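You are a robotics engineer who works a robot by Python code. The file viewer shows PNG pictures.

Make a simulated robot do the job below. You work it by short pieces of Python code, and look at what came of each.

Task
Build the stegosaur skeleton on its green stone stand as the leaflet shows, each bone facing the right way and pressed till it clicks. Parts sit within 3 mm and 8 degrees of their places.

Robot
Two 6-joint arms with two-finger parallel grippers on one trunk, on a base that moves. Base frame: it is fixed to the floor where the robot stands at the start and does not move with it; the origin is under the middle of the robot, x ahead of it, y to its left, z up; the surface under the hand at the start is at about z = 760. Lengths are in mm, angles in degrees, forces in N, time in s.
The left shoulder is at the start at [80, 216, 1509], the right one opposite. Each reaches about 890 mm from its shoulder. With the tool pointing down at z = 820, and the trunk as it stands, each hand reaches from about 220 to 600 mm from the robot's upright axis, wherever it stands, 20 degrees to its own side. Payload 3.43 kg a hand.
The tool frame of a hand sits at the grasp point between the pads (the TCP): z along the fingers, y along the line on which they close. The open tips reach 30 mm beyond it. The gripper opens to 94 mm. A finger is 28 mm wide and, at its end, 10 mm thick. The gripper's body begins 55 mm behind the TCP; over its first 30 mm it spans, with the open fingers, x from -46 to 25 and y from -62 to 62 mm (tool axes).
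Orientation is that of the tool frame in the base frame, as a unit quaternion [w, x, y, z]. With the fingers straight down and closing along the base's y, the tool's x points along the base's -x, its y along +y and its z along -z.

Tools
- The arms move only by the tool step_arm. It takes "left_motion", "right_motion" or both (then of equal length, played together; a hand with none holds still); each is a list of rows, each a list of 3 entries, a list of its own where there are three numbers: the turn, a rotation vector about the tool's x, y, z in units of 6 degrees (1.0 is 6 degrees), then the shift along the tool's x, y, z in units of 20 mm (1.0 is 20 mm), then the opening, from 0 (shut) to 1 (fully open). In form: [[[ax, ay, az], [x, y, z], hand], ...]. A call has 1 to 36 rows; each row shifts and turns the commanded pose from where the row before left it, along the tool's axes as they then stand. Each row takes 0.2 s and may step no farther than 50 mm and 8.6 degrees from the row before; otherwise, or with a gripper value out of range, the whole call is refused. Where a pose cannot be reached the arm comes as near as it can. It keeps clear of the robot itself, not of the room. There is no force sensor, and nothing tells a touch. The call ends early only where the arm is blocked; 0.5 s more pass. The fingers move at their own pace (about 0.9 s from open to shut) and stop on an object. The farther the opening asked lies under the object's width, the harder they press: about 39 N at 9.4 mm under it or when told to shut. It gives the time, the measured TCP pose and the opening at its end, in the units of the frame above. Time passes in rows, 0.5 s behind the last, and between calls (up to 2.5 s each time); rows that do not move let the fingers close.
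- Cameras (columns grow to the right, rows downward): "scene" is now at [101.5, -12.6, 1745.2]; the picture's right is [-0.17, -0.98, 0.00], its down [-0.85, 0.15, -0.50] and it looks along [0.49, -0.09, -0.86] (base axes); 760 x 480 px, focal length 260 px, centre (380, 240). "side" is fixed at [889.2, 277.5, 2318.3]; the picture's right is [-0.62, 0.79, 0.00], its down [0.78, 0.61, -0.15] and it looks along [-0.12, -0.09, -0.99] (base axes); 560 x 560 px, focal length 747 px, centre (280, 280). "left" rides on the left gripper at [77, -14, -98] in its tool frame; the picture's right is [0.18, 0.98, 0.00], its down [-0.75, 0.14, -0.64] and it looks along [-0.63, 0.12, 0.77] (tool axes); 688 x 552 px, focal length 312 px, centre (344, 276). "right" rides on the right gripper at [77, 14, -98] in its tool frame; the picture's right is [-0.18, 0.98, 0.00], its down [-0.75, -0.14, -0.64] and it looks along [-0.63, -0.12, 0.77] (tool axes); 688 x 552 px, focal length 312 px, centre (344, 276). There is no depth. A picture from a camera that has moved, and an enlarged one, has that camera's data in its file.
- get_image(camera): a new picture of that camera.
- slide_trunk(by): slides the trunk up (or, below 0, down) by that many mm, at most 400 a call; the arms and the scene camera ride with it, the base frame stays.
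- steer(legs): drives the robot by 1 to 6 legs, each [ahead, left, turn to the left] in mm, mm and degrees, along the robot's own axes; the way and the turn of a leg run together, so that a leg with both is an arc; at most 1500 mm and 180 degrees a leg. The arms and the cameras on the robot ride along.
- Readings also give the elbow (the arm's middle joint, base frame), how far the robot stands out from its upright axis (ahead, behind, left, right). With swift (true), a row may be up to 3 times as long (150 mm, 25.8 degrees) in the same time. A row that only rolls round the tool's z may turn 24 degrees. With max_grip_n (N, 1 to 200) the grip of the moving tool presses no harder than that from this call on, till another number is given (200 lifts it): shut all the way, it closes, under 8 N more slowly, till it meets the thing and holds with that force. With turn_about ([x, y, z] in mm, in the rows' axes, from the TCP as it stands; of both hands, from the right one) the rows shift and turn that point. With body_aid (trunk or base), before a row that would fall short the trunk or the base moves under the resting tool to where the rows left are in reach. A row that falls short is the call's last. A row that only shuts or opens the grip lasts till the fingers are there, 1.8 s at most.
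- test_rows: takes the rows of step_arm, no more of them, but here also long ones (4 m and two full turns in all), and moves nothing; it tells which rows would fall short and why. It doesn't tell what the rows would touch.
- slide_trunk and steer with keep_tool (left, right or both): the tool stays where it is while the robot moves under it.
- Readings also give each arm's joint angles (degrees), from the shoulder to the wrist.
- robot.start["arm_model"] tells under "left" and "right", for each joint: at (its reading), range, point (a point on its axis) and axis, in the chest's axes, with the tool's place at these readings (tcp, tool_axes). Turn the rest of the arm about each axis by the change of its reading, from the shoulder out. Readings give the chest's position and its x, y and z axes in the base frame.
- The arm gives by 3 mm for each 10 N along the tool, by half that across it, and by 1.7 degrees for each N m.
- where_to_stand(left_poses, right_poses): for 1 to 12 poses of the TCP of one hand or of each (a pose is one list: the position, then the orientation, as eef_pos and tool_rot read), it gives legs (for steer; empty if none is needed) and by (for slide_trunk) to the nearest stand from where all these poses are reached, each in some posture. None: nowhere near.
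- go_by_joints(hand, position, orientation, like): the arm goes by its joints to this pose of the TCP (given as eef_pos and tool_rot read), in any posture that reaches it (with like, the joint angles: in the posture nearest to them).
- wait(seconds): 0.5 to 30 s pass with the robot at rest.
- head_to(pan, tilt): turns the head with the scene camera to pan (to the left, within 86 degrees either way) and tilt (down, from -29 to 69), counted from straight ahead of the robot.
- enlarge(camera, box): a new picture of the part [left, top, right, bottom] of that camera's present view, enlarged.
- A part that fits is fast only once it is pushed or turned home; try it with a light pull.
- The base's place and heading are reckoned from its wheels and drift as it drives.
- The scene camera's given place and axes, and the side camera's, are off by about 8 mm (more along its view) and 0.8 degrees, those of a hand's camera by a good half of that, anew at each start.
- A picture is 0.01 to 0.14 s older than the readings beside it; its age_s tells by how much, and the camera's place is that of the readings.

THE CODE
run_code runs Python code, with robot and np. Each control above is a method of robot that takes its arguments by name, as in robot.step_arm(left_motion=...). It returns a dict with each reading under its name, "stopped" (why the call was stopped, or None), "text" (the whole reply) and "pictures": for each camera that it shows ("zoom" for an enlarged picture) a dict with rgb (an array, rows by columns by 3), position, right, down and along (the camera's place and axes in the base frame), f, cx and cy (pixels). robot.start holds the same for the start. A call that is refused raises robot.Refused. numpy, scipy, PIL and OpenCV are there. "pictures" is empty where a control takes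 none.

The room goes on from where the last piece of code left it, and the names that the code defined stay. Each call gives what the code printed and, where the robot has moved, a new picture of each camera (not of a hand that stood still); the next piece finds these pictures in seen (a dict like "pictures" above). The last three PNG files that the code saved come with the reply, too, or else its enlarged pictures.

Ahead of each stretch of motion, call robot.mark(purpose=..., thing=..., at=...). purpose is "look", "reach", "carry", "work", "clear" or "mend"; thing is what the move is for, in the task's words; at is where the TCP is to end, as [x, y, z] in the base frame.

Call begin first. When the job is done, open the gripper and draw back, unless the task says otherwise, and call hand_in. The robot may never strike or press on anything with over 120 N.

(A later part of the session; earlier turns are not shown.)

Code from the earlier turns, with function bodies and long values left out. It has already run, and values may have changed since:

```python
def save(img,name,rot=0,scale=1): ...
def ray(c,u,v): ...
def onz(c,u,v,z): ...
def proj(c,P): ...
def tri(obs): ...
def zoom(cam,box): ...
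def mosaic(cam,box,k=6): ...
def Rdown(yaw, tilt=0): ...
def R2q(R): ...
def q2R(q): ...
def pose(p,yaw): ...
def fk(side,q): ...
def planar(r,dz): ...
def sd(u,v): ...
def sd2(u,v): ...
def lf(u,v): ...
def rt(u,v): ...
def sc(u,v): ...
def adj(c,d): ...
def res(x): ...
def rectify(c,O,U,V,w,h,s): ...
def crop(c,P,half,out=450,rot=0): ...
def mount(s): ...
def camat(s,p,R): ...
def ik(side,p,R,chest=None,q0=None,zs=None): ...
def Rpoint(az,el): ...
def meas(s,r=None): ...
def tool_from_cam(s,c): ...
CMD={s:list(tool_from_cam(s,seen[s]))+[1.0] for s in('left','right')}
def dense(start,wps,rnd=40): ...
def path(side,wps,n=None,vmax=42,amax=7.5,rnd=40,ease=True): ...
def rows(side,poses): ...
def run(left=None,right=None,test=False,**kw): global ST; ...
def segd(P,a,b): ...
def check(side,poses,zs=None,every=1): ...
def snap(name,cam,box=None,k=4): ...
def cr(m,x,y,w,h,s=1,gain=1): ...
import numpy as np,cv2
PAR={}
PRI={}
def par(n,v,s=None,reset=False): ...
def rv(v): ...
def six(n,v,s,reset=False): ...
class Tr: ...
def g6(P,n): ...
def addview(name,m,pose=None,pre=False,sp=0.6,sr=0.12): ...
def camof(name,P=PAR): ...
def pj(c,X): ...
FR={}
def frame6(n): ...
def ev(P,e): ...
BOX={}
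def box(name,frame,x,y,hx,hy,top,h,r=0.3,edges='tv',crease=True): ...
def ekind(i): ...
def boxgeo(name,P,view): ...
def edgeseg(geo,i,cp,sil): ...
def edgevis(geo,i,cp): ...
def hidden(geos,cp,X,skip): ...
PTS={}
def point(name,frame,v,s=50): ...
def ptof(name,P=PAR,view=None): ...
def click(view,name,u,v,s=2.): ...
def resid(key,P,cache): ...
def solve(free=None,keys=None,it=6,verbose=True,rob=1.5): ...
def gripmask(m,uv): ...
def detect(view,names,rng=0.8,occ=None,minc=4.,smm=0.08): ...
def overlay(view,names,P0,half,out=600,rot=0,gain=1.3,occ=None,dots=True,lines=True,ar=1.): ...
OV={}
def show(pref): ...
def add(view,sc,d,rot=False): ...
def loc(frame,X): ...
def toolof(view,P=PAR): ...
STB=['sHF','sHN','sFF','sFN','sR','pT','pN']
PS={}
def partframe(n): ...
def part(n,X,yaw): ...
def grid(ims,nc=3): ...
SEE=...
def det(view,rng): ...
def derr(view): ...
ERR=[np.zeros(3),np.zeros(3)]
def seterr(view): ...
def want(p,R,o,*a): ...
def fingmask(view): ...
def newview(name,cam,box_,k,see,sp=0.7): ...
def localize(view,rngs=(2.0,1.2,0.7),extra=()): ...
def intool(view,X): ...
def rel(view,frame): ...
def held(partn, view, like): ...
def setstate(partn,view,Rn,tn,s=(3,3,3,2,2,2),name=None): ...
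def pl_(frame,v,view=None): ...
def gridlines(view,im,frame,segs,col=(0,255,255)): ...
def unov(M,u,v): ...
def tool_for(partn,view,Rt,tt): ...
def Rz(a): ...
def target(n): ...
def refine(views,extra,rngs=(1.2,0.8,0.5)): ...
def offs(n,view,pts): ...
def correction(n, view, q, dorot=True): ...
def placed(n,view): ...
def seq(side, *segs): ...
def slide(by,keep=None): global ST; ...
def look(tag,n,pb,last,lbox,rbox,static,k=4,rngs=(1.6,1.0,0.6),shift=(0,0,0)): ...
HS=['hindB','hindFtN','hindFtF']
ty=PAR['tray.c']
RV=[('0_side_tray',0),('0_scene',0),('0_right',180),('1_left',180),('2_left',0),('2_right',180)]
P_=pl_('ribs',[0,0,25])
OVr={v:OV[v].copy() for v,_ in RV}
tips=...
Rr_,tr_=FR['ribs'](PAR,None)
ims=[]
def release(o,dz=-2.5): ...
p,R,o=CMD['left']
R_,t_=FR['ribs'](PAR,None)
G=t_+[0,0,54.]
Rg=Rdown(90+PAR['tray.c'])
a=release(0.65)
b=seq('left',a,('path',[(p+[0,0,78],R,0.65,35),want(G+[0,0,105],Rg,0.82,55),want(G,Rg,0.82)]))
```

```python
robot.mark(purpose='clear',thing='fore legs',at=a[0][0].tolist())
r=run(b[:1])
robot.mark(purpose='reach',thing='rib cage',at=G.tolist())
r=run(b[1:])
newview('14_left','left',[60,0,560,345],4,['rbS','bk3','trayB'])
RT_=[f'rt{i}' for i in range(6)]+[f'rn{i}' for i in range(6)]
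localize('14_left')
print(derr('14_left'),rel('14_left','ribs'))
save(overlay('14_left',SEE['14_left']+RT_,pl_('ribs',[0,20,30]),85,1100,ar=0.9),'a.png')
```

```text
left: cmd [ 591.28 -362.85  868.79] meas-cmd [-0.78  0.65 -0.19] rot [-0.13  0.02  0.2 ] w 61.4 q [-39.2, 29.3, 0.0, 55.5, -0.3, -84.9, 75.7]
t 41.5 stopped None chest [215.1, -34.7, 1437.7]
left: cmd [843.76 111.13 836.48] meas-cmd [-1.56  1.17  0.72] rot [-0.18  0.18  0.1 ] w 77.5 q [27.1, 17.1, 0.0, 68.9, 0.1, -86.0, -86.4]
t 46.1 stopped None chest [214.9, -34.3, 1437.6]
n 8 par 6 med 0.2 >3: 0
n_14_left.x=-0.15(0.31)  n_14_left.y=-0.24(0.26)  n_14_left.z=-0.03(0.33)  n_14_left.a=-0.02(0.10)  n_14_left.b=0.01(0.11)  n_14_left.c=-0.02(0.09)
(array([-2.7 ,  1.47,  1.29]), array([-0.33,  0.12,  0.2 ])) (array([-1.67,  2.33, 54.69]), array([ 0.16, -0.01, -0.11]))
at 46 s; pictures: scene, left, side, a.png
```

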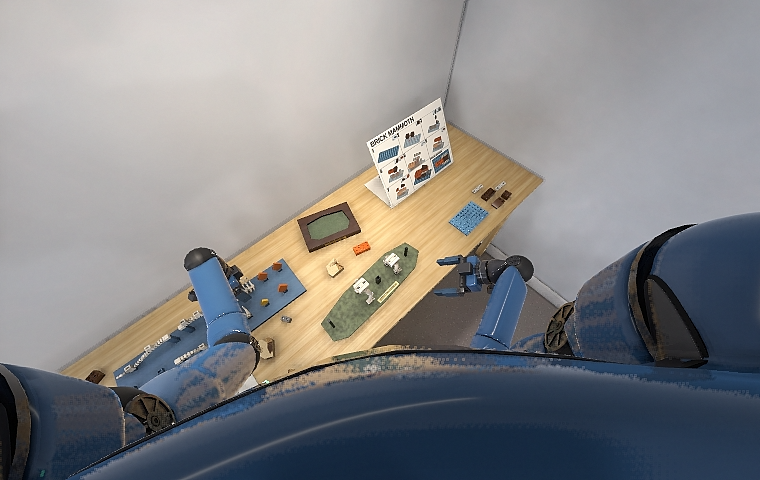

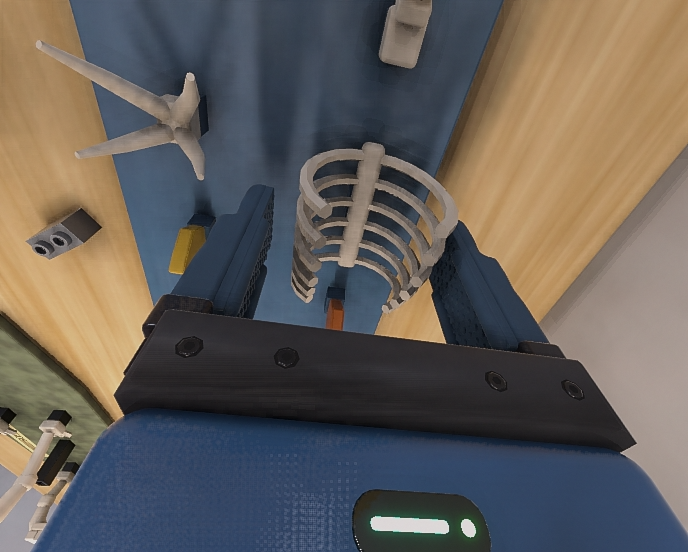

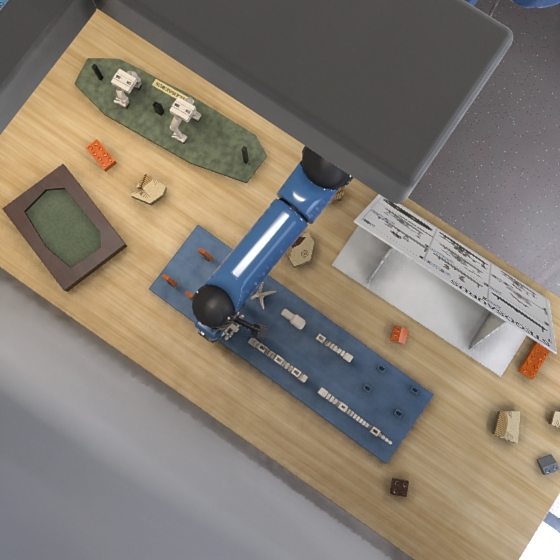

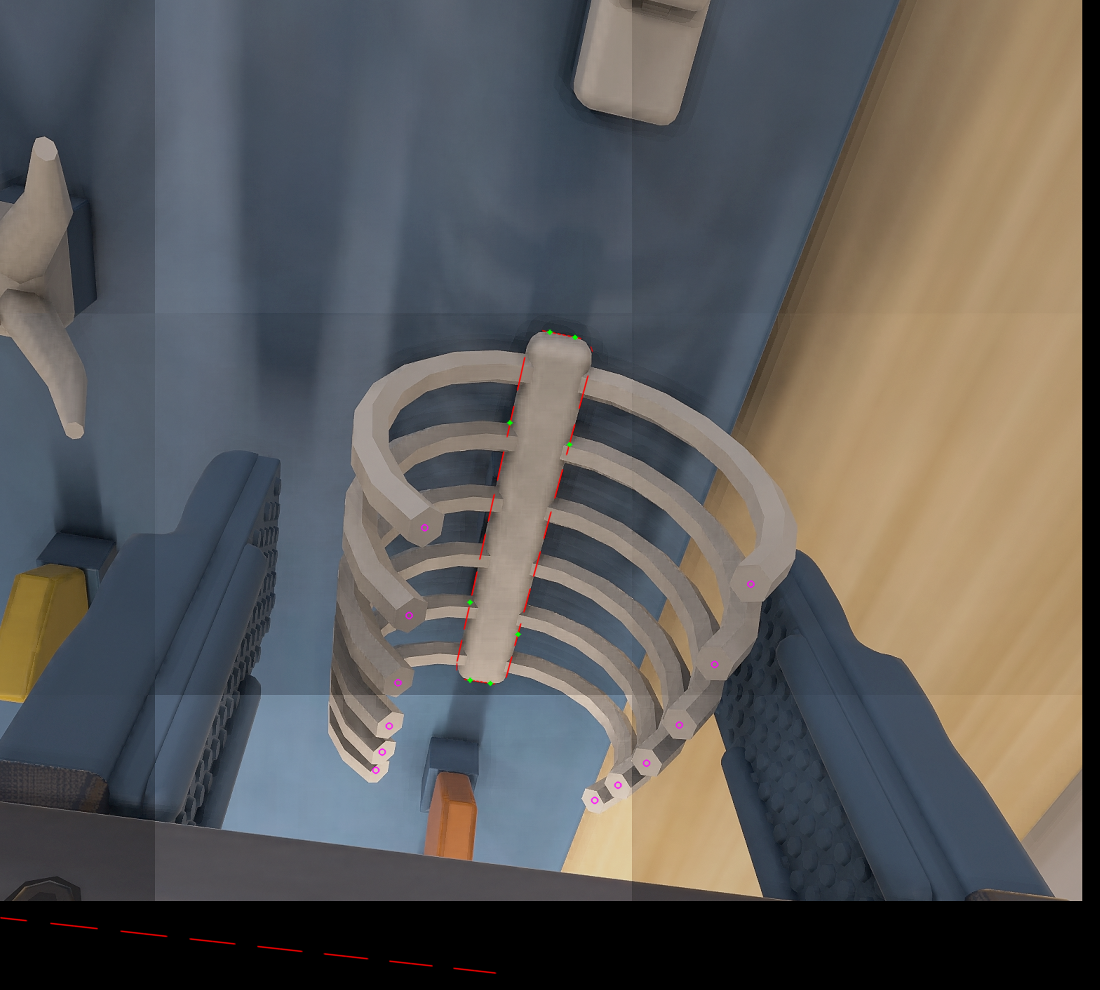

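```python
M_=OV['14_left']
for n,uv in dict(rn0=(425,526),rn1=(409,614),rn2=(398,682),rt0=(750,584),rt1=(714,665),rt2=(679,725),rt3=(647,763),rt4=(618,785),rt5=(595,801)).items(): click('14_left',n,*unov(M_,*uv),2.)
solve(it=2);print(derr('14_left'),rel('14_left','ribs'));show('rb.')
def target(n):
    R,t=FR['stand'](PAR,None)
    if n=='hind': return R,t+R@np.array([0,PAR['st.hy'],PAR['st.sh']-PAR['hi.pz']])
    if n=='fore': return R,t+R@np.array([0,PAR['st.fy'],PAR['st.sh']-PAR['fo.pz']])
    if n=='ribs': return R,t+R@np.array([0,0,PAR['st.rh']])
p,R,o=CMD['left'];Rv,pv=toolof('14_left');d=rel('14_left','ribs')[0];d[2]=0
p1=p+Rv@d
Rt,tt=target('ribs');pT,RT=tool_for('ribs','14_left',Rt,tt);pT=pT+RT@d;print(pT)
ERR[0]=np.array([-2.3,0.2,1.2]);ERR[1]=np.array([-0.2,0.05,0.1])
b=seq('left',[(p1,R,0.75),(p1,R,0.)],[(p1+[0,0,z],R,0.) for z in(1,5,12)],('path',[(p1+[0,0,118],R,0,55),want(pT+[0,0,92],RT,0,40),want(pT+[0,0,13],RT,0)]))
print(len(b));print(check('left',b[4:],every=3))
robot.mark(purpose='reach',thing='rib cage',at=p1.tolist())
r=run(b[:2])
if 55<r['left_gripper_width']<62:
    robot.mark(purpose='carry',thing='rib cage',at=(pT+[0,0,13]).tolist())
    r=run(b[2:])
    box('rbP','ribs',0,0,'pg.hx','pg.hy',0.5,'pg.h',r=0.4,edges='v',crease=False)
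    FS=['foreB','foreFtN','foreFtF','foreSF','foreSR']
    look('15','ribs',['rbS','rbP'],'14_left',[150,0,560,345],[240,85,480,245],STB+HS+FS+['hindSF'],shift=-d)
    offs('ribs','15_left',[(0,0,-7),(0,0,66)])
    save(overlay('15_left',SEE['15_left']+RT_,pl_('ribs',[0,20,30],'15_left'),85,1100,ar=0.9),'a.png')
    save(overlay('15_right',SEE['15_right']+RT_,pl_('stand',[0,0,75]),60,1000,180,ar=0.9),'b.png')
```

```text
n 2974 par 456 med 0.3 >3: 47
(array([-2.67,  1.5 ,  1.33]), array([-0.3 ,  0.14,  0.22])) (array([-1.71,  2.35, 54.74]), array([ 0.13, -0.07, -0.15]))
rb.hx=5.42(0.05)  rb.hy=35.97(0.10)  rb.top=7.66(0.57)  rb.h=6.33(1.12)  rb.r=1.90(0.82)  rb.y=0.10(0.13)  rb.py=0.23(0.29)  rb.d=12.02(0.04)  rb.tx0=19.46(0.12)  rb.tz0=66.09(0.29)  rb.tx1=19.53(0.12)  rb.tz1=66.17(0.26)  rb.tx2=19.41(0.12)  rb.tz2=64.27(0.25)  rb.tx3=19.49(0.17)  rb.tz3=59.29(0.28)  rb.tx4=19.59(0.18)  rb.tz4=51.98(0.28)  rb.tx5=19.93(0.19)  rb.tz5=43.94(0.30)
[ 579.56 -290.    870.3 ]
22
[[ 846.19  109.54  848.48   26.6    17.48   70.23  -87.61  -86.01    0.     38.31]
 [ 842.29  103.64  932.72   25.85   16.54   86.72 -103.17  -85.29    0.     47.31]
 [ 777.58    5.78  956.2    11.64    9.55  100.6  -110.11  -69.62    0.     79.02]
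 [ 708.66  -98.45  957.92   -6.2     6.82  104.42 -111.26  -50.3     0.    116.25]
 [ 639.74 -202.68  959.65  -23.93   10.05  100.56 -110.68  -31.07    0.    144.82]
 [ 581.93 -290.09  925.83  -36.58   16.04   86.17 -102.3   -17.16    0.    184.68]]
left: cmd [846.19 109.54 836.48] meas-cmd [-1.59  0.06  2.12] rot [-0.1   0.26  0.1 ] w 60.1 q [26.9, 17.6, 0.0, 68.1, 0.0, -85.8, -86.1]
t 47.4 stopped None chest [214.6, -34.5, 1437.7]
left: cmd [ 581.86 -290.2   882.1 ] meas-cmd [-0.26  0.1   2.1 ] rot [-0.08  0.   -0.23] w 60.1 q [-36.7, 15.6, 0.0, 79.2, 0.0, -94.7, -17.2]
t 51.9 stopped None chest [213.9, -35.7, 1438.6]
n 48 par 6 med 0.55 >3: 3
n_15_left.x=-1.09(0.09)  n_15_left.y=0.10(0.08)  n_15_left.z=0.70(0.15)  n_15_left.a=0.06(0.03)  n_15_left.b=-0.14(0.04)  n_15_left.c=-0.23(0.03)
n 122 par 6 med 0.67 >3: 10
n_15_right.x=0.31(0.18)  n_15_right.y=-0.81(0.12)  n_15_right.z=-0.05(0.21)  n_15_right.a=-0.09(0.02)  n_15_right.b=-0.11(0.04)  n_15_right.c=-0.05(0.03)
n 184 par 18 med 0.57 >3: 6
tool-cmd (array([-2.54, -0.31,  0.83]), array([-0.02, -0.11, -0.39])) 
in tool (array([-0.31, -0.01, 55.57]), array([-0.12,  0.05, -0.31])) was (array([-1.71,  2.35, 54.74]), array([ 0.13, -0.07, -0.15]))
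rot [-0.09 -0.06 -0.65]
(0, 0, -7) [-0.14 -0.64 11.79]
(0, 0, 66) [-0.22 -0.52 11.79]
at 52 s; pictures: scene, left, side, a.png, b.png
```

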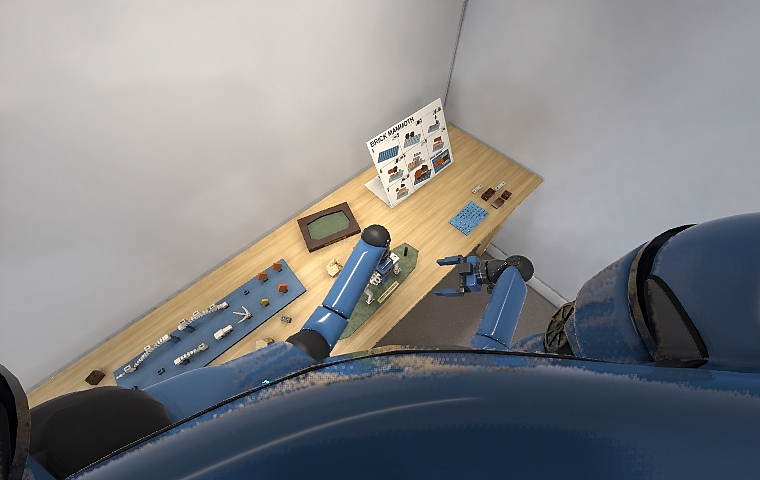

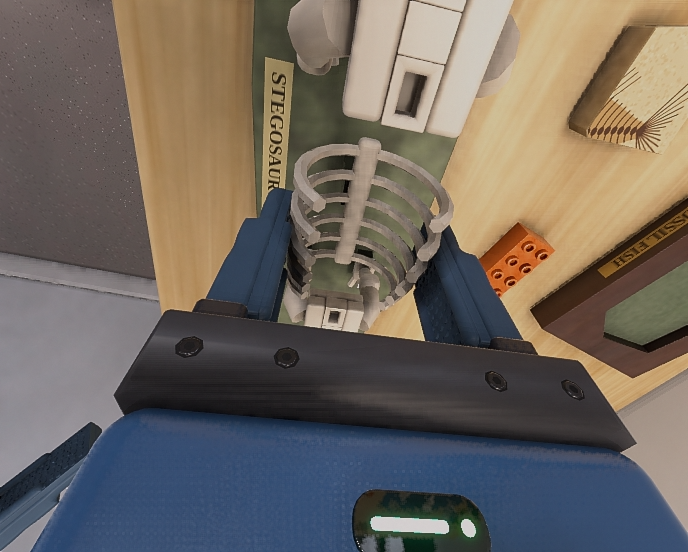

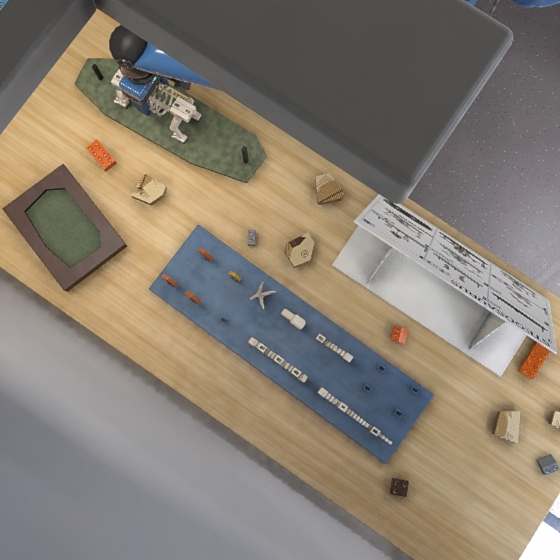

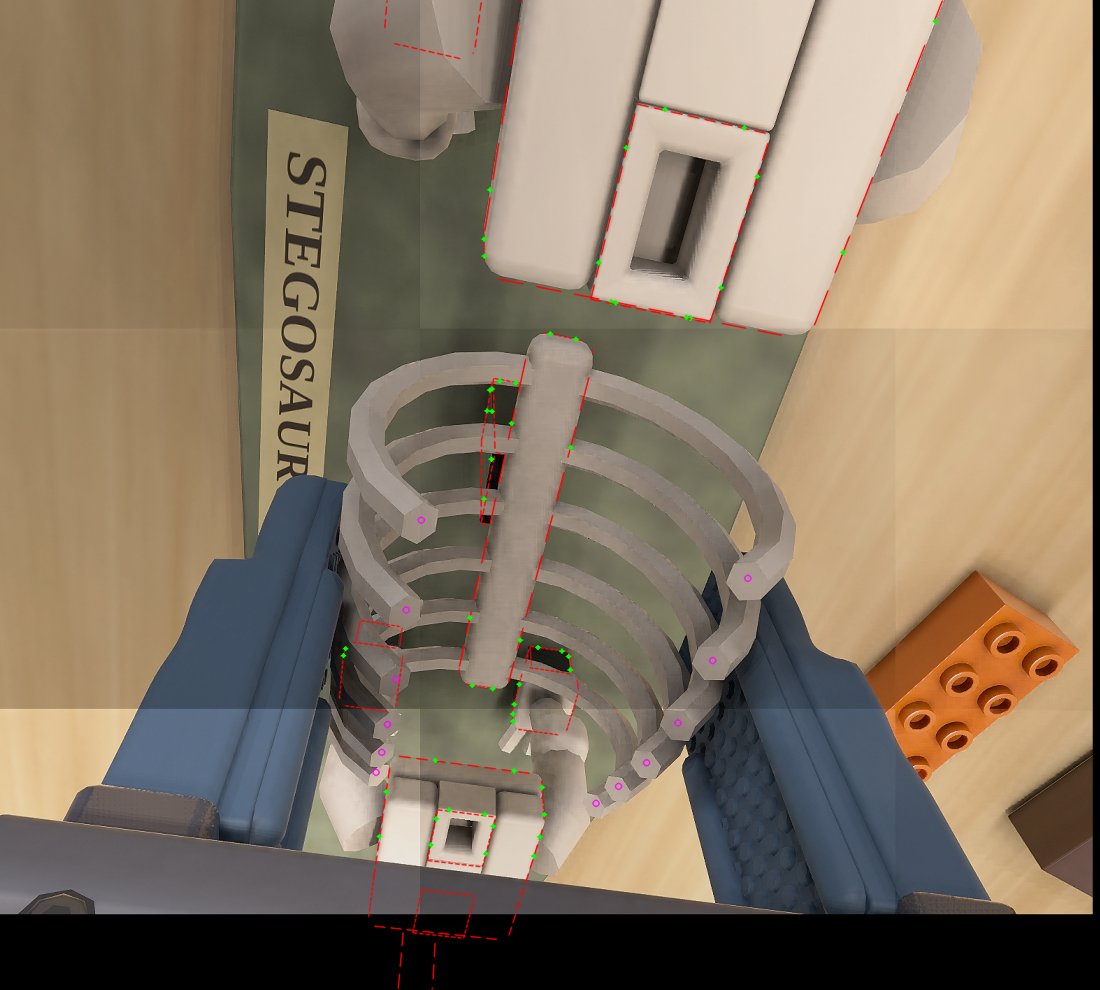

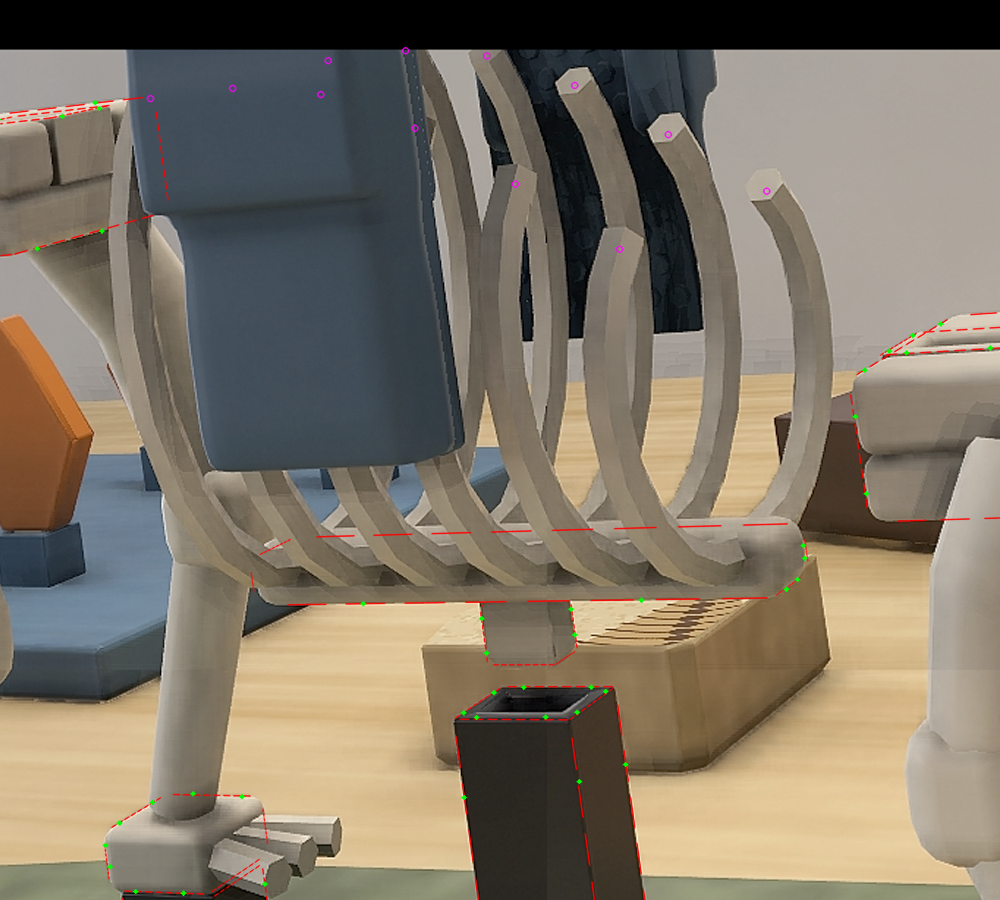

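```python
for n,uv in dict(rn0=(419,524),rn1=(404,613),rn2=(395,681),rt0=(748,581),rt1=(712,663),rt2=(678,724),rt3=(646,764),rt4=(618,787)).items(): click('15_left',n,*unov(OV['15_left'],*uv),2.)
for n,uv in dict(rt3=(574,81),rt4=(665,127),rt5=(765,184)).items(): click('15_right',n,*unov(OV['15_right'],*uv),1.2)
solve(it=2);det('15_right',0.6);det('15_left',0.5);solve(it=2);show(['rb.h','rb.to','hind@s','fore@s','stand.'])
offs('ribs','15_left',[(0,0,-7),(0,0,66)]);print(rel('15_left','ribs'))
ph,Rh=correction('ribs','15_left',(0,0,-7));print(ph,CMD['left'][0])
```

```text
n 3180 par 480 med 0.31 >3: 56
n 3188 par 480 med 0.31 >3: 55
stand.x=579.54(0.26)  stand.y=-290.18(0.26)  stand.z=770.68(0.26)  stand.a=0.01(0.02)  stand.b=0.00(0.02)  stand.c=8.37(0.03)  hind@s.x=568.48(0.25)  hind@s.y=-215.02(0.24)  hind@s.z=891.66(0.27)  hind@s.a=0.04(0.05)  hind@s.b=0.00(0.04)  hind@s.c=8.57(0.07)  fore@s.x=590.28(0.28)  fore@s.y=-363.34(0.28)  fore@s.z=855.64(0.28)  fore@s.a=-0.01(0.07)  fore@s.b=-0.02(0.07)  fore@s.c=8.61(0.10)  rb.hx=5.47(0.04)  rb.hy=36.01(0.09)  rb.top=8.38(0.22)  rb.h=8.00(0.19)
rot [ 0.07 -0.14 -0.34]
(0, 0, -7) [ 0.23 -0.36 12.27]
(0, 0, 66) [ 0.05 -0.45 12.27]
(array([ 0.04, -0.05, 54.97]), array([ 0.09, -0.09, -0.23]))
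[ 581.72 -289.78  869.82] [ 581.86 -290.2   882.1 ]
at 52 s; pictures: none, as the robot has not moved
```

```python
ps=[(ph+[0,0,z],Rh,0.) for z in(9.5,6.5,3.5,0.5,-2.5,-5.5,-7.5,-7.5,-4,0,2.4)]
robot.mark(purpose='work',thing='rib cage (press home, light pull)',at=ph.tolist())
r=run(ps)
look('16','ribs',['rbS'],'15_left',[150,0,560,345],[240,85,480,245],STB+HS+FS+['hindSF'])
offs('ribs','16_left',[(0,0,-7),(0,0,66)])
save(overlay('16_right',['sR']+RT_,pl_('stand',[0,0,70]),60,1000,180,ar=0.9,dots=False),'b.png')
```

```text
left: cmd [ 581.72 -289.78  872.22] meas-cmd [-0.82 -0.52 -1.32] rot [-0.06 -0.21  0.17] w 60.1 q [-36.7, 15.4, 0.0, 77.2, 0.0, -92.6, -16.6]
t 54.3 stopped None chest [215.4, -35.3, 1438.4]
n 40 par 6 med 0.44 >3: 2
n_16_left.x=0.22(0.09)  n_16_left.y=-0.89(0.07)  n_16_left.z=0.26(0.15)  n_16_left.a=0.05(0.04)  n_16_left.b=-0.01(0.05)  n_16_left.c=0.00(0.03)
n 118 par 6 med 0.53 >3: 5
n_16_right.x=0.01(0.17)  n_16_right.y=-1.90(0.12)  n_16_right.z=0.29(0.20)  n_16_right.a=-0.02(0.01)  n_16_right.b=0.03(0.04)  n_16_right.c=0.03(0.03)
n 170 par 18 med 0.42 >3: 1
tool-cmd (array([-2.02, -0.33, -2.12]), array([-0.14, -0.09, -0.02])) 
in tool (array([ 0.12, -0.11, 54.78]), array([ 0.11,  0.27, -0.23])) was (array([ 0.04, -0.05, 54.97]), array([ 0.09, -0.09, -0.23]))
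rot [-0.05  0.32  0.14]
(0, 0, -7) [-0.04  0.03 -0.24]
(0, 0, 66) [ 0.37  0.1  -0.24]
at 54 s; pictures: scene, left, side, b.png
```

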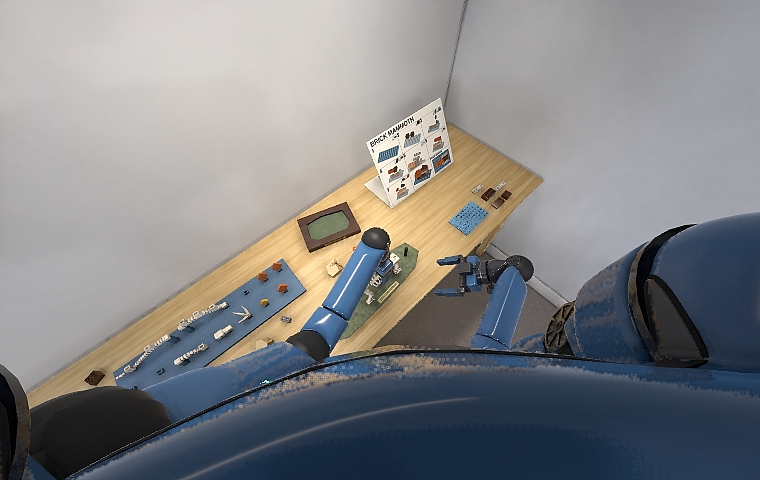

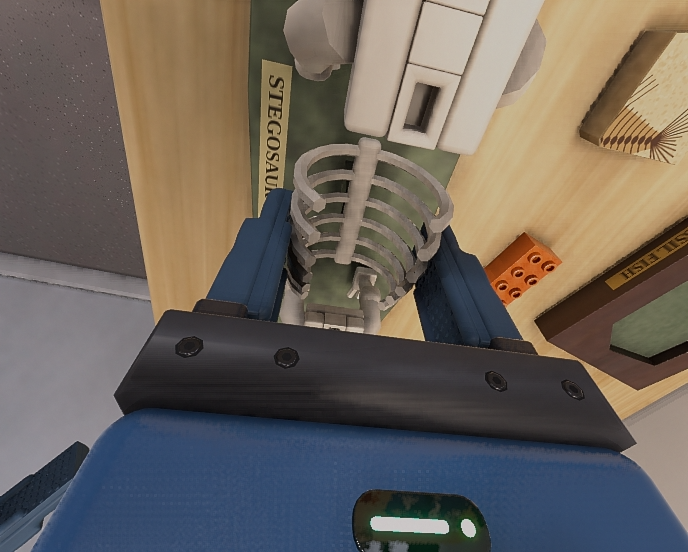

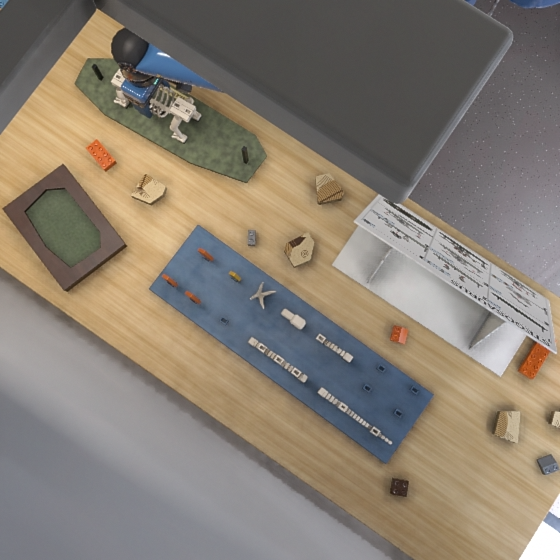

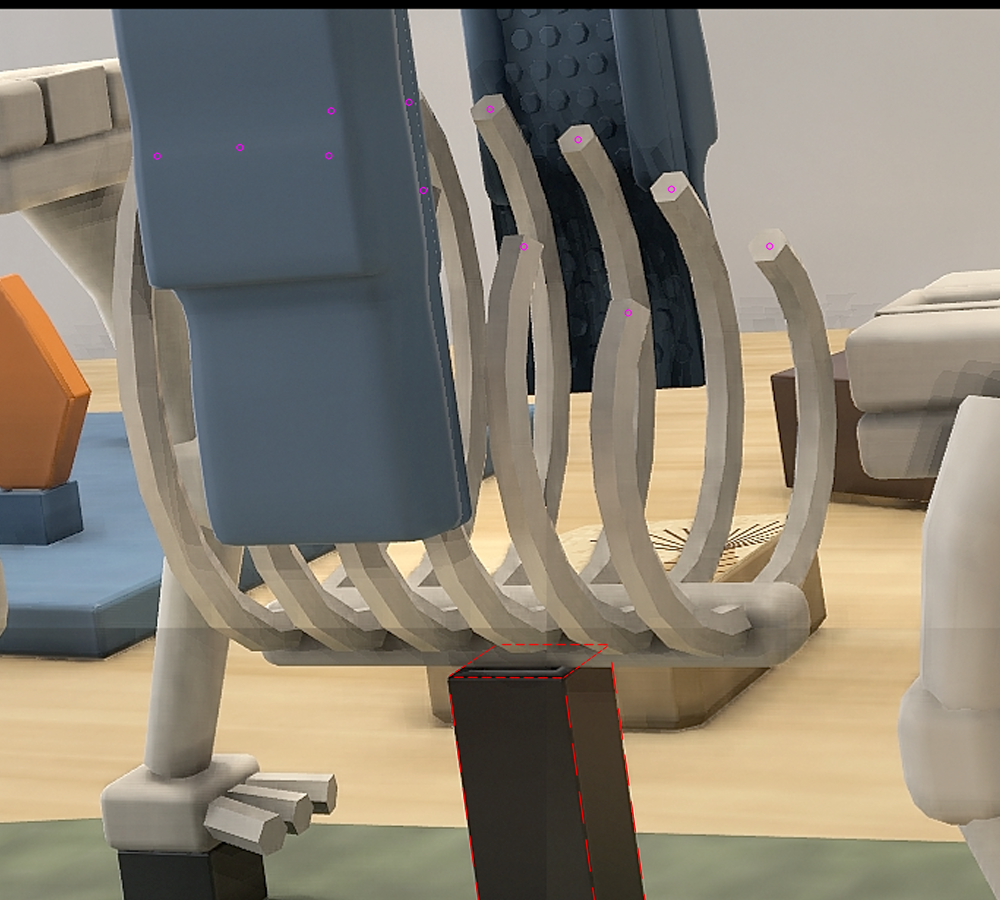

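```python
placed('ribs','16_left')
for n in('back','neck','tail'): FR[n+'0']=frame6(n+'@t')
par('eb.hx',7,1.5);par('eb.hy',8.5,1.5);par('eb.h',12,3);par('eb.r',2,0.8)
par('bk.yr',62,2);par('bk.yf',-62,2);par('bk.zr',-27.2,2);par('nk.y',66,2);par('nk.z',1.2,2);par('tl.y',-48,2);par('tl.zb',-18.3,2)
zf=lambda P:P['bk.zr']-36.0
def endblock(name,fr,y,zb):
    zz=(lambda P:P[zb]) if isinstance(zb,str) else zb
    box(name,fr,0,y,'eb.hx','eb.hy',lambda P:zz(P)+P['eb.h'],'eb.h',r='eb.r',edges='tvb',crease=False)
    box(name+'P',fr,0,y,'pg.hx','pg.hy',zz,'pg.h',r=0.4,edges='v',crease=False)
    box(name+'H',fr+'0',0,y,'so.hx','so.hy',lambda P:zz(P)-1.2,lambda P:zz(P)-1.2+P[fr+'@t.z']-P['tray.z'],edges='vb')
endblock('bkR','back','bk.yr','bk.zr');endblock('bkF','back','bk.yf',zf);endblock('nkE','neck','nk.y','nk.z');endblock('tlE','tail','tl.y','tl.zb')
PAR['nk.h']=20.4;PAR['t2.h']=20.4
EB=['bkR','bkF','nkE','tlE'];EH=[n+'H' for n in EB]
L_=[('0_left','bkR',180),('0_left','nkE',180),('0_left','tlE',180),('2_left','bkR',0),('2_left','bkF',0),('11b_left','nkE',180),('11b_left','bkR',180),('3_left','tlE',0),('0_scene','bkF',0)]
save(grid([overlay(v,EB+EH+['bk1','bk3','nkS'],ptof(b,PAR,v)-[0,0,10],28,420,rot,dots=False) for v,b,rot in L_]),'a.png')
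ims=[]
for fr,y0,z0,w,h in(('back',80,15,160,100),('neck',85,30,110,70),('tail',130,15,200,90)):
    R_,t_=FR[fr](PAR,None)
    im=np.ascontiguousarray(rectify(camof('0_left'),pl_(fr,[-6.2,y0,z0]),-R_[:,1],-R_[:,2],w,h,5));ims.append(np.pad(im,((0,0),(0,1000-im.shape[1]),(0,0))))
save(np.vstack(ims),'b.png')
```

```text
at 54 s; pictures: a.png, b.png
```

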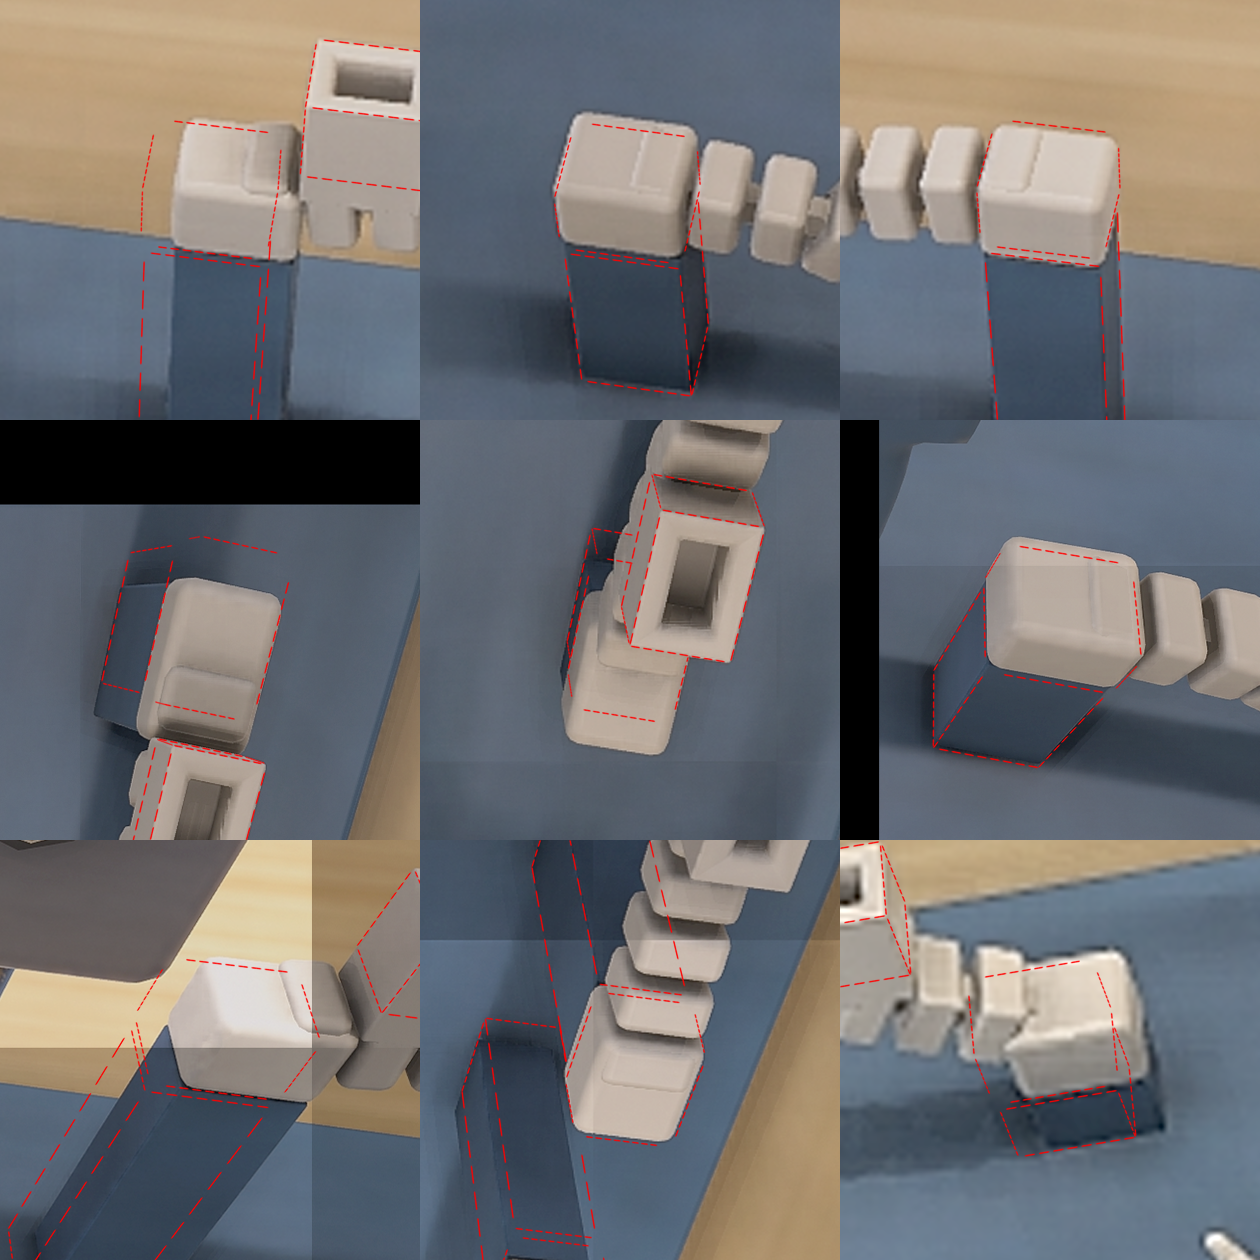

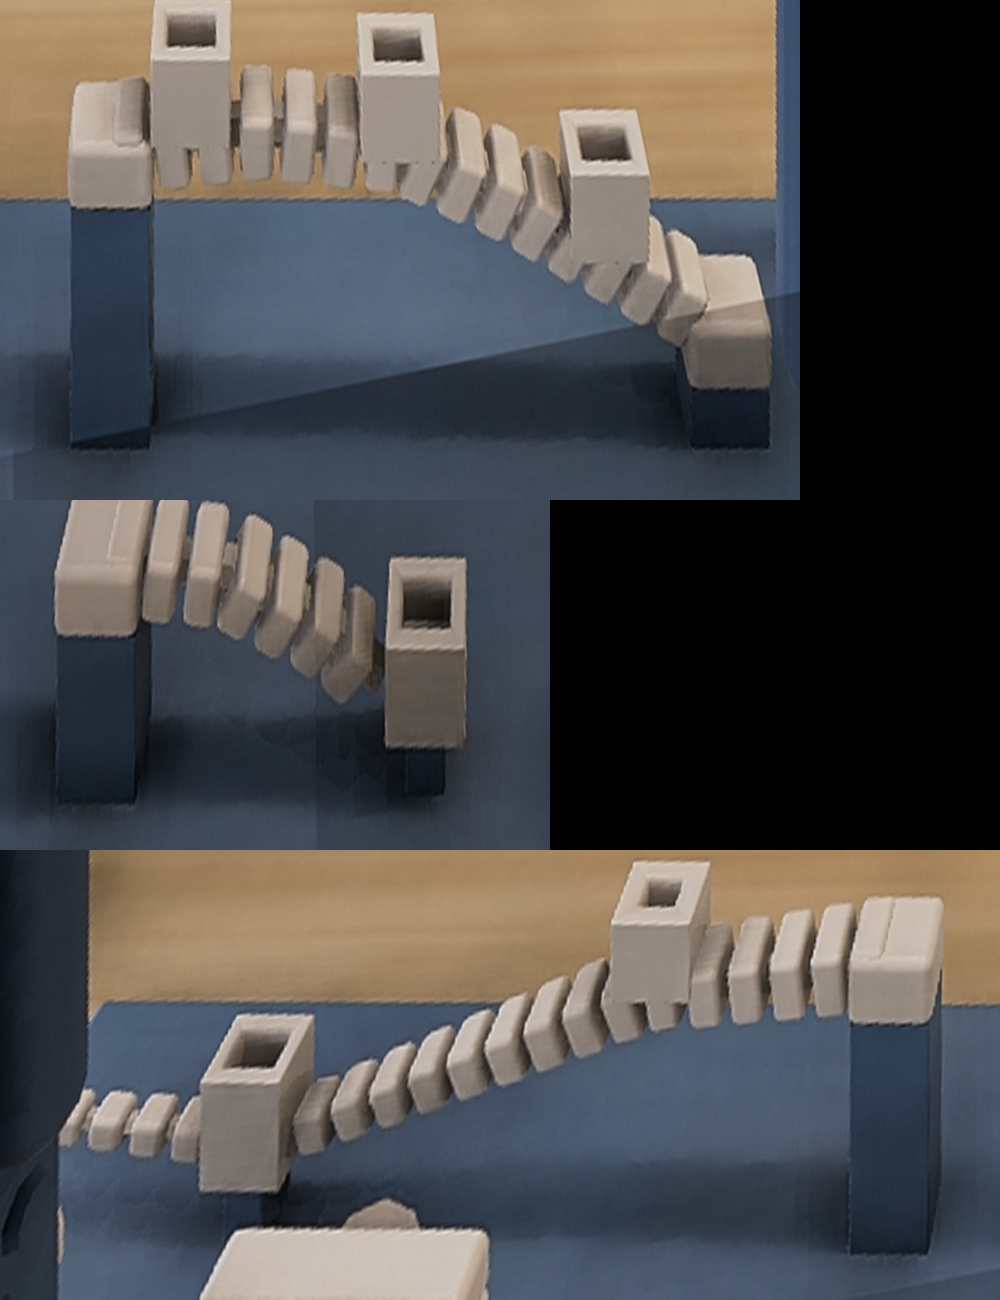

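```python
for n,v in {'bk.yr':58,'bk.yf':-66,'bk.zr':-27.5,'nk.z':2.5,'tl.zb':-20,'bk.h':20,'t1.h':15,'nk.h':20}.items(): par(n,v,2,True)
par('bk.h3',18,3);BOX['bk3']['v']=(0,'bk.d3','bk.hx','bk.hy','bk.z3','bk.h3')
for n in('nkS','tl2'): BOX[n]['edges']='tvb'
SEE['0_left']+=EB+EH;SEE['2_left']+=['bkR','bkF','bkRH'];SEE['11b_left']=['nkS','nkE','nkEH','bkR','bkRH','bk1','bk2'];SEE['3_left']+=['tlE','nkE'];SEE['0_scene']+=['bkR','bkF','bkRH','bkFH','nkE','nkEH'];SEE['0_side_tray']+=EB
SEE['14_left']+=['bkF'];SEE['2_right']+=['bkRH','tlEH','nkEH','nkS']
for rng in(1.5,0.9,0.6):
    for v in('0_left','2_left','11b_left','3_left','0_scene','0_side_tray','14_left','2_right'): det(v,rng)
    solve(it=2)
show(['eb.','bk.','nk.','tl.','t2.','t1.','back@','neck@','tail@'])
save(grid([overlay(v,EB+EH+['bk1','bk3','nkS'],ptof(b,PAR,v)-[0,0,10],28,420,rot) for v,b,rot in L_]),'a.png')
print(loc('stand',ptof('hindSF')),loc('stand',ptof('hindSR')),loc('stand',ptof('foreSF')),loc('stand',ptof('foreSR')))
```

```text
n 3692 par 510 med 0.32 >3: 79
n 3728 par 510 med 0.31 >3: 60
n 3728 par 510 med 0.31 >3: 58
back@t.x=836.51(0.25)  back@t.y=252.82(0.24)  back@t.z=846.28(0.24)  back@t.a=0.01(0.05)  back@t.b=0.03(0.06)  back@t.c=2.83(0.04)  neck@t.x=747.53(0.26)  neck@t.y=290.44(0.24)  neck@t.z=803.31(0.23)  neck@t.a=0.03(0.07)  neck@t.b=0.14(0.10)  neck@t.c=2.86(0.04)  tail@t.x=828.78(0.29)  tail@t.y=408.53(0.28)  tail@t.z=837.28(0.26)  tail@t.a=0.02(0.10)  tail@t.b=-0.01(0.10)  tail@t.c=2.83(0.04)  bk.d1=41.98(0.05)  bk.z1=3.01(0.07)  bk.d3=-42.01(0.06)  bk.z3=-20.03(0.12)  tl.d=82.06(0.08)  tl.z=-32.01(0.17)  bk.hx=6.16(0.02)  bk.hy=7.97(0.02)  nk.hx=6.18(0.02)  nk.hy=7.98(0.02)  t1.hx=6.19(0.04)  t1.hy=7.91(0.03)  t2.hx=6.19(0.03)  t2.hy=7.96(0.02)  bk.h=20.00(2.00)  nk.h=19.69(0.09)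  t1.h=15.00(2.00)  t2.h=21.76(0.17)  eb.hx=7.00(0.02)  eb.hy=8.49(0.03)  eb.h=12.98(0.12)  eb.r=2.01(0.11)  bk.yr=57.96(0.05)  bk.yf=-66.07(0.08)  bk.zr=-26.86(0.10)  nk.y=66.04(0.05)  nk.z=2.14(0.14)  tl.y=-47.97(0.07)  tl.zb=-19.87(0.14)  bk.h3=18.00(3.00)
[  0.06  62.97 120.95] [ -0.01  88.8  120.99] [  0.01 -86.85  84.96] [ -0.08 -61.02  84.95]
at 54 s; pictures: a.png
```

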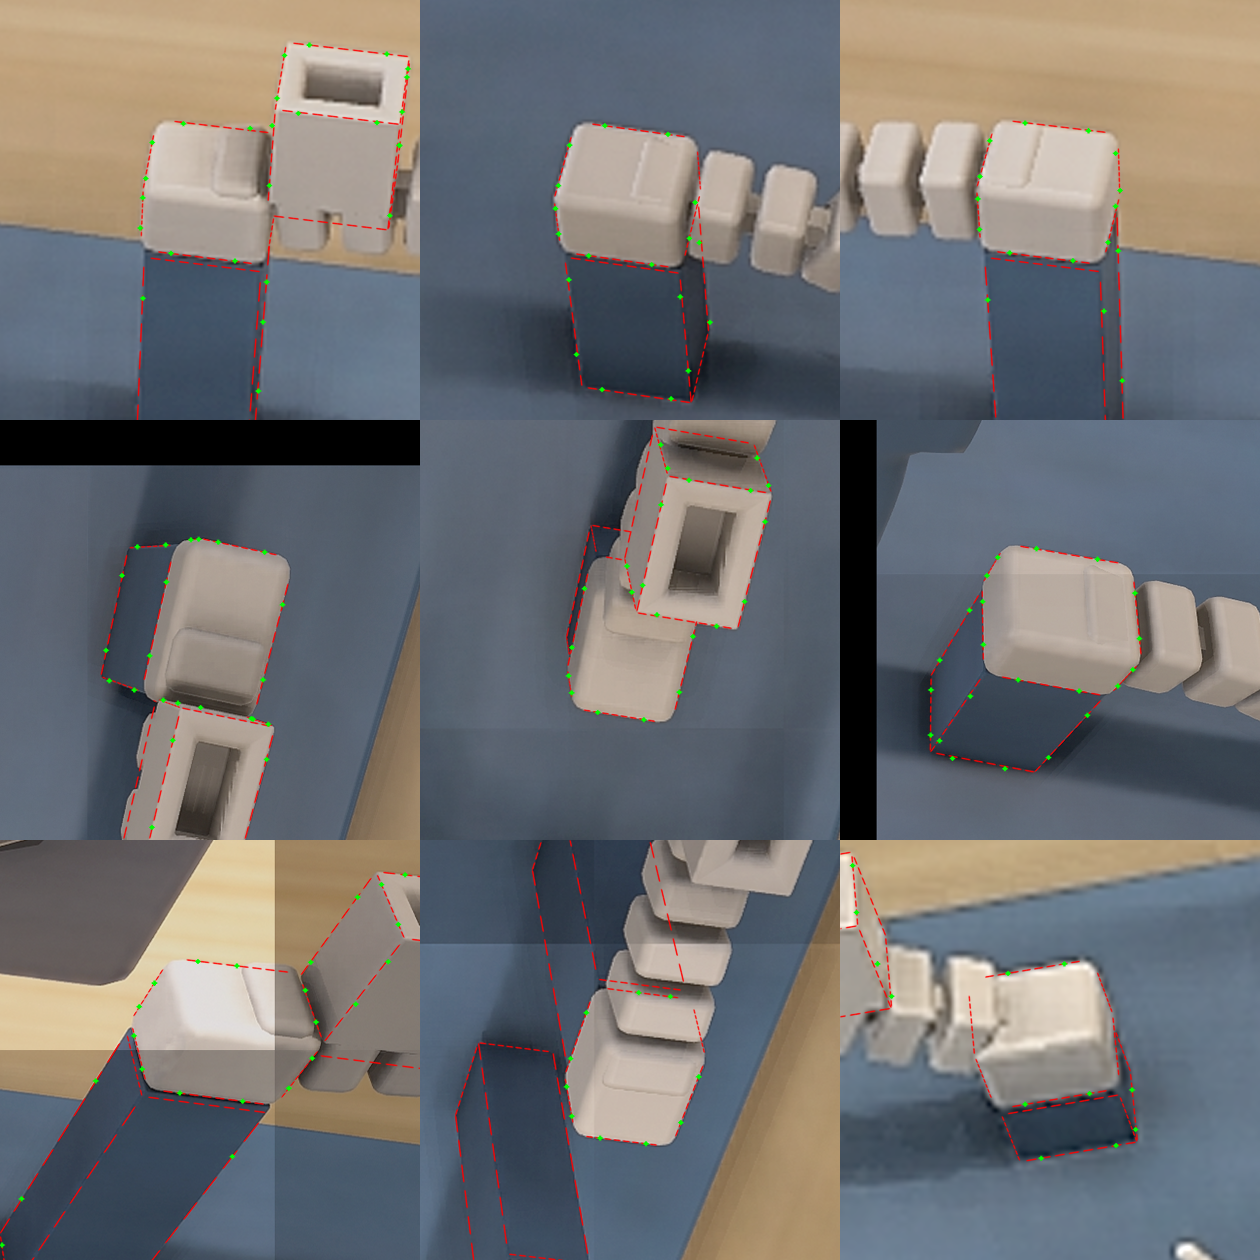

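```python
ty=PAR['tray.c'];sy=PAR['stand.c']
cand={'back pick':(pl_('back',[0,-2,8]),ty),'back place':(pl_('stand',[0,3,156]),sy),'tail pick':(pl_('tail',[0,-40,12]),ty),'tail place':(pl_('stand',[0,97,153]),sy),
'neck pick':(pl_('neck',[0,62,32]),ty),'neck place':(pl_('stand',[0,-91,115]),sy),'skull pick':(pl_('tray',[-40.4,-20,42]),ty),'skull place':(pl_('stand',[0,-155,113]),sy),
'spike pick':(pl_('tray',[-40.4,-105,45]),ty),'spike place':(pl_('stand',[0,219,142]),sy),'yel pick':(pl_('tray',[-40.4,-170,48]),ty),'yel place':(pl_('stand',[0,137,177]),sy),
'o pick':(pl_('tray',[46.5,-270,55]),ty),'o1 place':(pl_('stand',[0,47,194]),sy),'o3 place':(pl_('stand',[0,-37,171]),sy)}
for n,(p_,y_) in cand.items():
    print(n,p_.round())
    for zs in(1508,1473,1438,1400,1360):
        o_=check('left',[(p_,Rdown(90+y_),0),(p_+[0,0,40],Rdown(90+y_),0)],zs=zs);print('    ',zs,'q4 %.0f q6 %.0f/%.0f err %.1f/%.1f clear %.0f'%(o_[0,5],o_[0,6],o_[1,6],o_[0,8],o_[1,8],o_[:,9].min()))
```

```text
back pick [837. 251. 854.]
     1508 q4 49 q6 -73/-82 err 0.0/0.0 clear 60
     1473 q4 60 q6 -81/-89 err 0.0/0.0 clear 30
     1438 q4 69 q6 -88/-95 err 0.0/0.0 clear 2
     1400 q4 77 q6 -95/-102 err 0.0/0.0 clear -25
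     1360 q4 84 q6 -102/-109 err 0.0/0.0 clear -35
back place [ 579. -287.  927.]
     1508 q4 75 q6 -90/-97 err 0.0/0.0 clear 209
     1473 q4 82 q6 -96/-104 err 0.0/0.0 clear 193
     1438 q4 87 q6 -103/-109 err 0.0/0.0 clear 183
     1400 q4 93 q6 -109/-115 err 0.0/1.7 clear 176
     1360 q4 98 q6 -115/-115 err 1.7/15.1 clear 166
tail pick [831. 369. 849.]
     1508 q4 20 q6 -59/-75 err 0.0/0.0 clear 90
     1473 q4 43 q6 -74/-83 err 0.0/0.0 clear 59
     1438 q4 55 q6 -82/-90 err 0.0/0.0 clear 29
     1400 q4 64 q6 -90/-98 err 0.0/0.0 clear -6
     1360 q4 72 q6 -98/-104 err 0.0/0.0 clear -42
tail place [ 565. -194.  924.]
     1508 q4 93 q6 -93/-101 err 0.0/0.0 clear 170
     1473 q4 99 q6 -100/-107 err 0.0/0.0 clear 154
     1438 q4 105 q6 -106/-113 err 0.0/0.0 clear 141
     1400 q4 110 q6 -113/-115 err 0.0/8.9 clear 127
     1360 q4 118 q6 -115/-115 err 8.9/21.2 clear 111
neck pick [745. 352. 835.]
     1508 q4 57 q6 -73/-82 err 0.0/0.0 clear 18
     1473 q4 67 q6 -80/-88 err 0.0/0.0 clear -11
     1438 q4 75 q6 -87/-95 err 0.0/0.0 clear -36
     1400 q4 83 q6 -95/-102 err 0.0/0.0 clear -53
     1360 q4 90 q6 -102/-109 err 0.0/0.0 clear -52
neck place [ 593. -380.  886.]
     1508 q4 21 q6 -64/-78 err 0.0/0.0 clear 307
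     1473 q4 42 q6 -77/-87 err 0.0/0.0 clear 278
     1438 q4 53 q6 -86/-94 err 0.0/0.0 clear 257
     1400 q4 62 q6 -93/-100 err 0.0/0.0 clear 239
     1360 q4 69 q6 -100/-107 err 0.0/0.0 clear 222
skull pick [751. 222. 813.]
     1508 q4 63 q6 -71/-80 err 0.0/0.0 clear 5
     1473 q4 73 q6 -79/-87 err 0.0/0.0 clear -14
     1438 q4 81 q6 -86/-93 err 0.0/0.0 clear -23
     1400 q4 89 q6 -93/-100 err 0.0/0.0 clear -23
     1360 q4 96 q6 -100/-107 err 0.0/0.0 clear -27
skull place [ 602. -443.  883.]
     1508 q4 12 q6 -47/-56 err 27.3/14.1 clear 372
     1473 q4 12 q6 -55/-64 err 15.6/4.6 clear 360
     1438 q4 12 q6 -63/-78 err 5.9/0.0 clear 331
     1400 q4 28 q6 -78/-89 err 0.0/0.0 clear 294
     1360 q4 43 q6 -89/-97 err 0.0/0.0 clear 266
spike pick [755. 137. 816.]
     1508 q4 66 q6 -72/-81 err 0.0/0.0 clear 33
     1473 q4 76 q6 -80/-87 err 0.0/0.0 clear 22
     1438 q4 84 q6 -86/-94 err 0.0/0.0 clear 18
     1400 q4 91 q6 -93/-101 err 0.0/0.0 clear 14
     1360 q4 99 q6 -101/-108 err 0.0/0.0 clear 12
spike place [548. -73. 913.]
     1508 q4 107 q6 -91/-98 err 0.0/0.0 clear 153
     1473 q4 114 q6 -97/-104 err 0.0/0.0 clear 143
     1438 q4 120 q6 -103/-111 err 0.0/0.0 clear 133
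     1400 q4 126 q6 -111/-115 err 0.0/5.1 clear 123
     1360 q4 133 q6 -115/-115 err 5.1/16.8 clear 112
yel pick [758.  72. 819.]
     1508 q4 66 q6 -73/-81 err 0.0/0.0 clear 57
     1473 q4 75 q6 -80/-88 err 0.0/0.0 clear 47
     1438 q4 83 q6 -87/-94 err 0.0/0.0 clear 43
     1400 q4 91 q6 -94/-101 err 0.0/0.0 clear 40
     1360 q4 98 q6 -101/-108 err 0.0/0.0 clear 39
yel place [ 560. -155.  948.]
     1508 q4 104 q6 -98/-105 err 0.0/0.0 clear 166
     1473 q4 109 q6 -104/-112 err 0.0/0.0 clear 152
     1438 q4 115 q6 -111/-115 err 0.0/5.5 clear 137
     1400 q4 121 q6 -115/-115 err 4.9/17.1 clear 121
     1360 q4 129 q6 -115/-115 err 17.1/29.1 clear 104
o pick [850. -24. 826.]
     1508 q4 25 q6 -59/-73 err 0.0/0.0 clear 145
     1473 q4 45 q6 -72/-82 err 0.0/0.0 clear 117
     1438 q4 57 q6 -81/-89 err 0.0/0.0 clear 93
     1400 q4 67 q6 -88/-96 err 0.0/0.0 clear 75
     1360 q4 75 q6 -96/-103 err 0.0/0.0 clear 68
o1 place [ 573. -244.  965.]
     1508 q4 91 q6 -99/-106 err 0.0/0.0 clear 185
     1473 q4 97 q6 -105/-112 err 0.0/0.0 clear 171
     1438 q4 102 q6 -112/-115 err 0.0/6.7 clear 162
     1400 q4 108 q6 -115/-115 err 6.1/18.9 clear 146
     1360 q4 117 q6 -115/-115 err 18.9/31.0 clear 133
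o3 place [ 585. -327.  942.]
     1508 q4 68 q6 -90/-97 err 0.0/0.0 clear 239
     1473 q4 75 q6 -96/-103 err 0.0/0.0 clear 223
     1438 q4 80 q6 -102/-109 err 0.0/0.0 clear 212
     1400 q4 86 q6 -109/-115 err 0.0/0.1 clear 203
     1360 q4 91 q6 -115/-115 err 0.1/14.1 clear 192
at 54 s; pictures: none, as the robot has not moved
```

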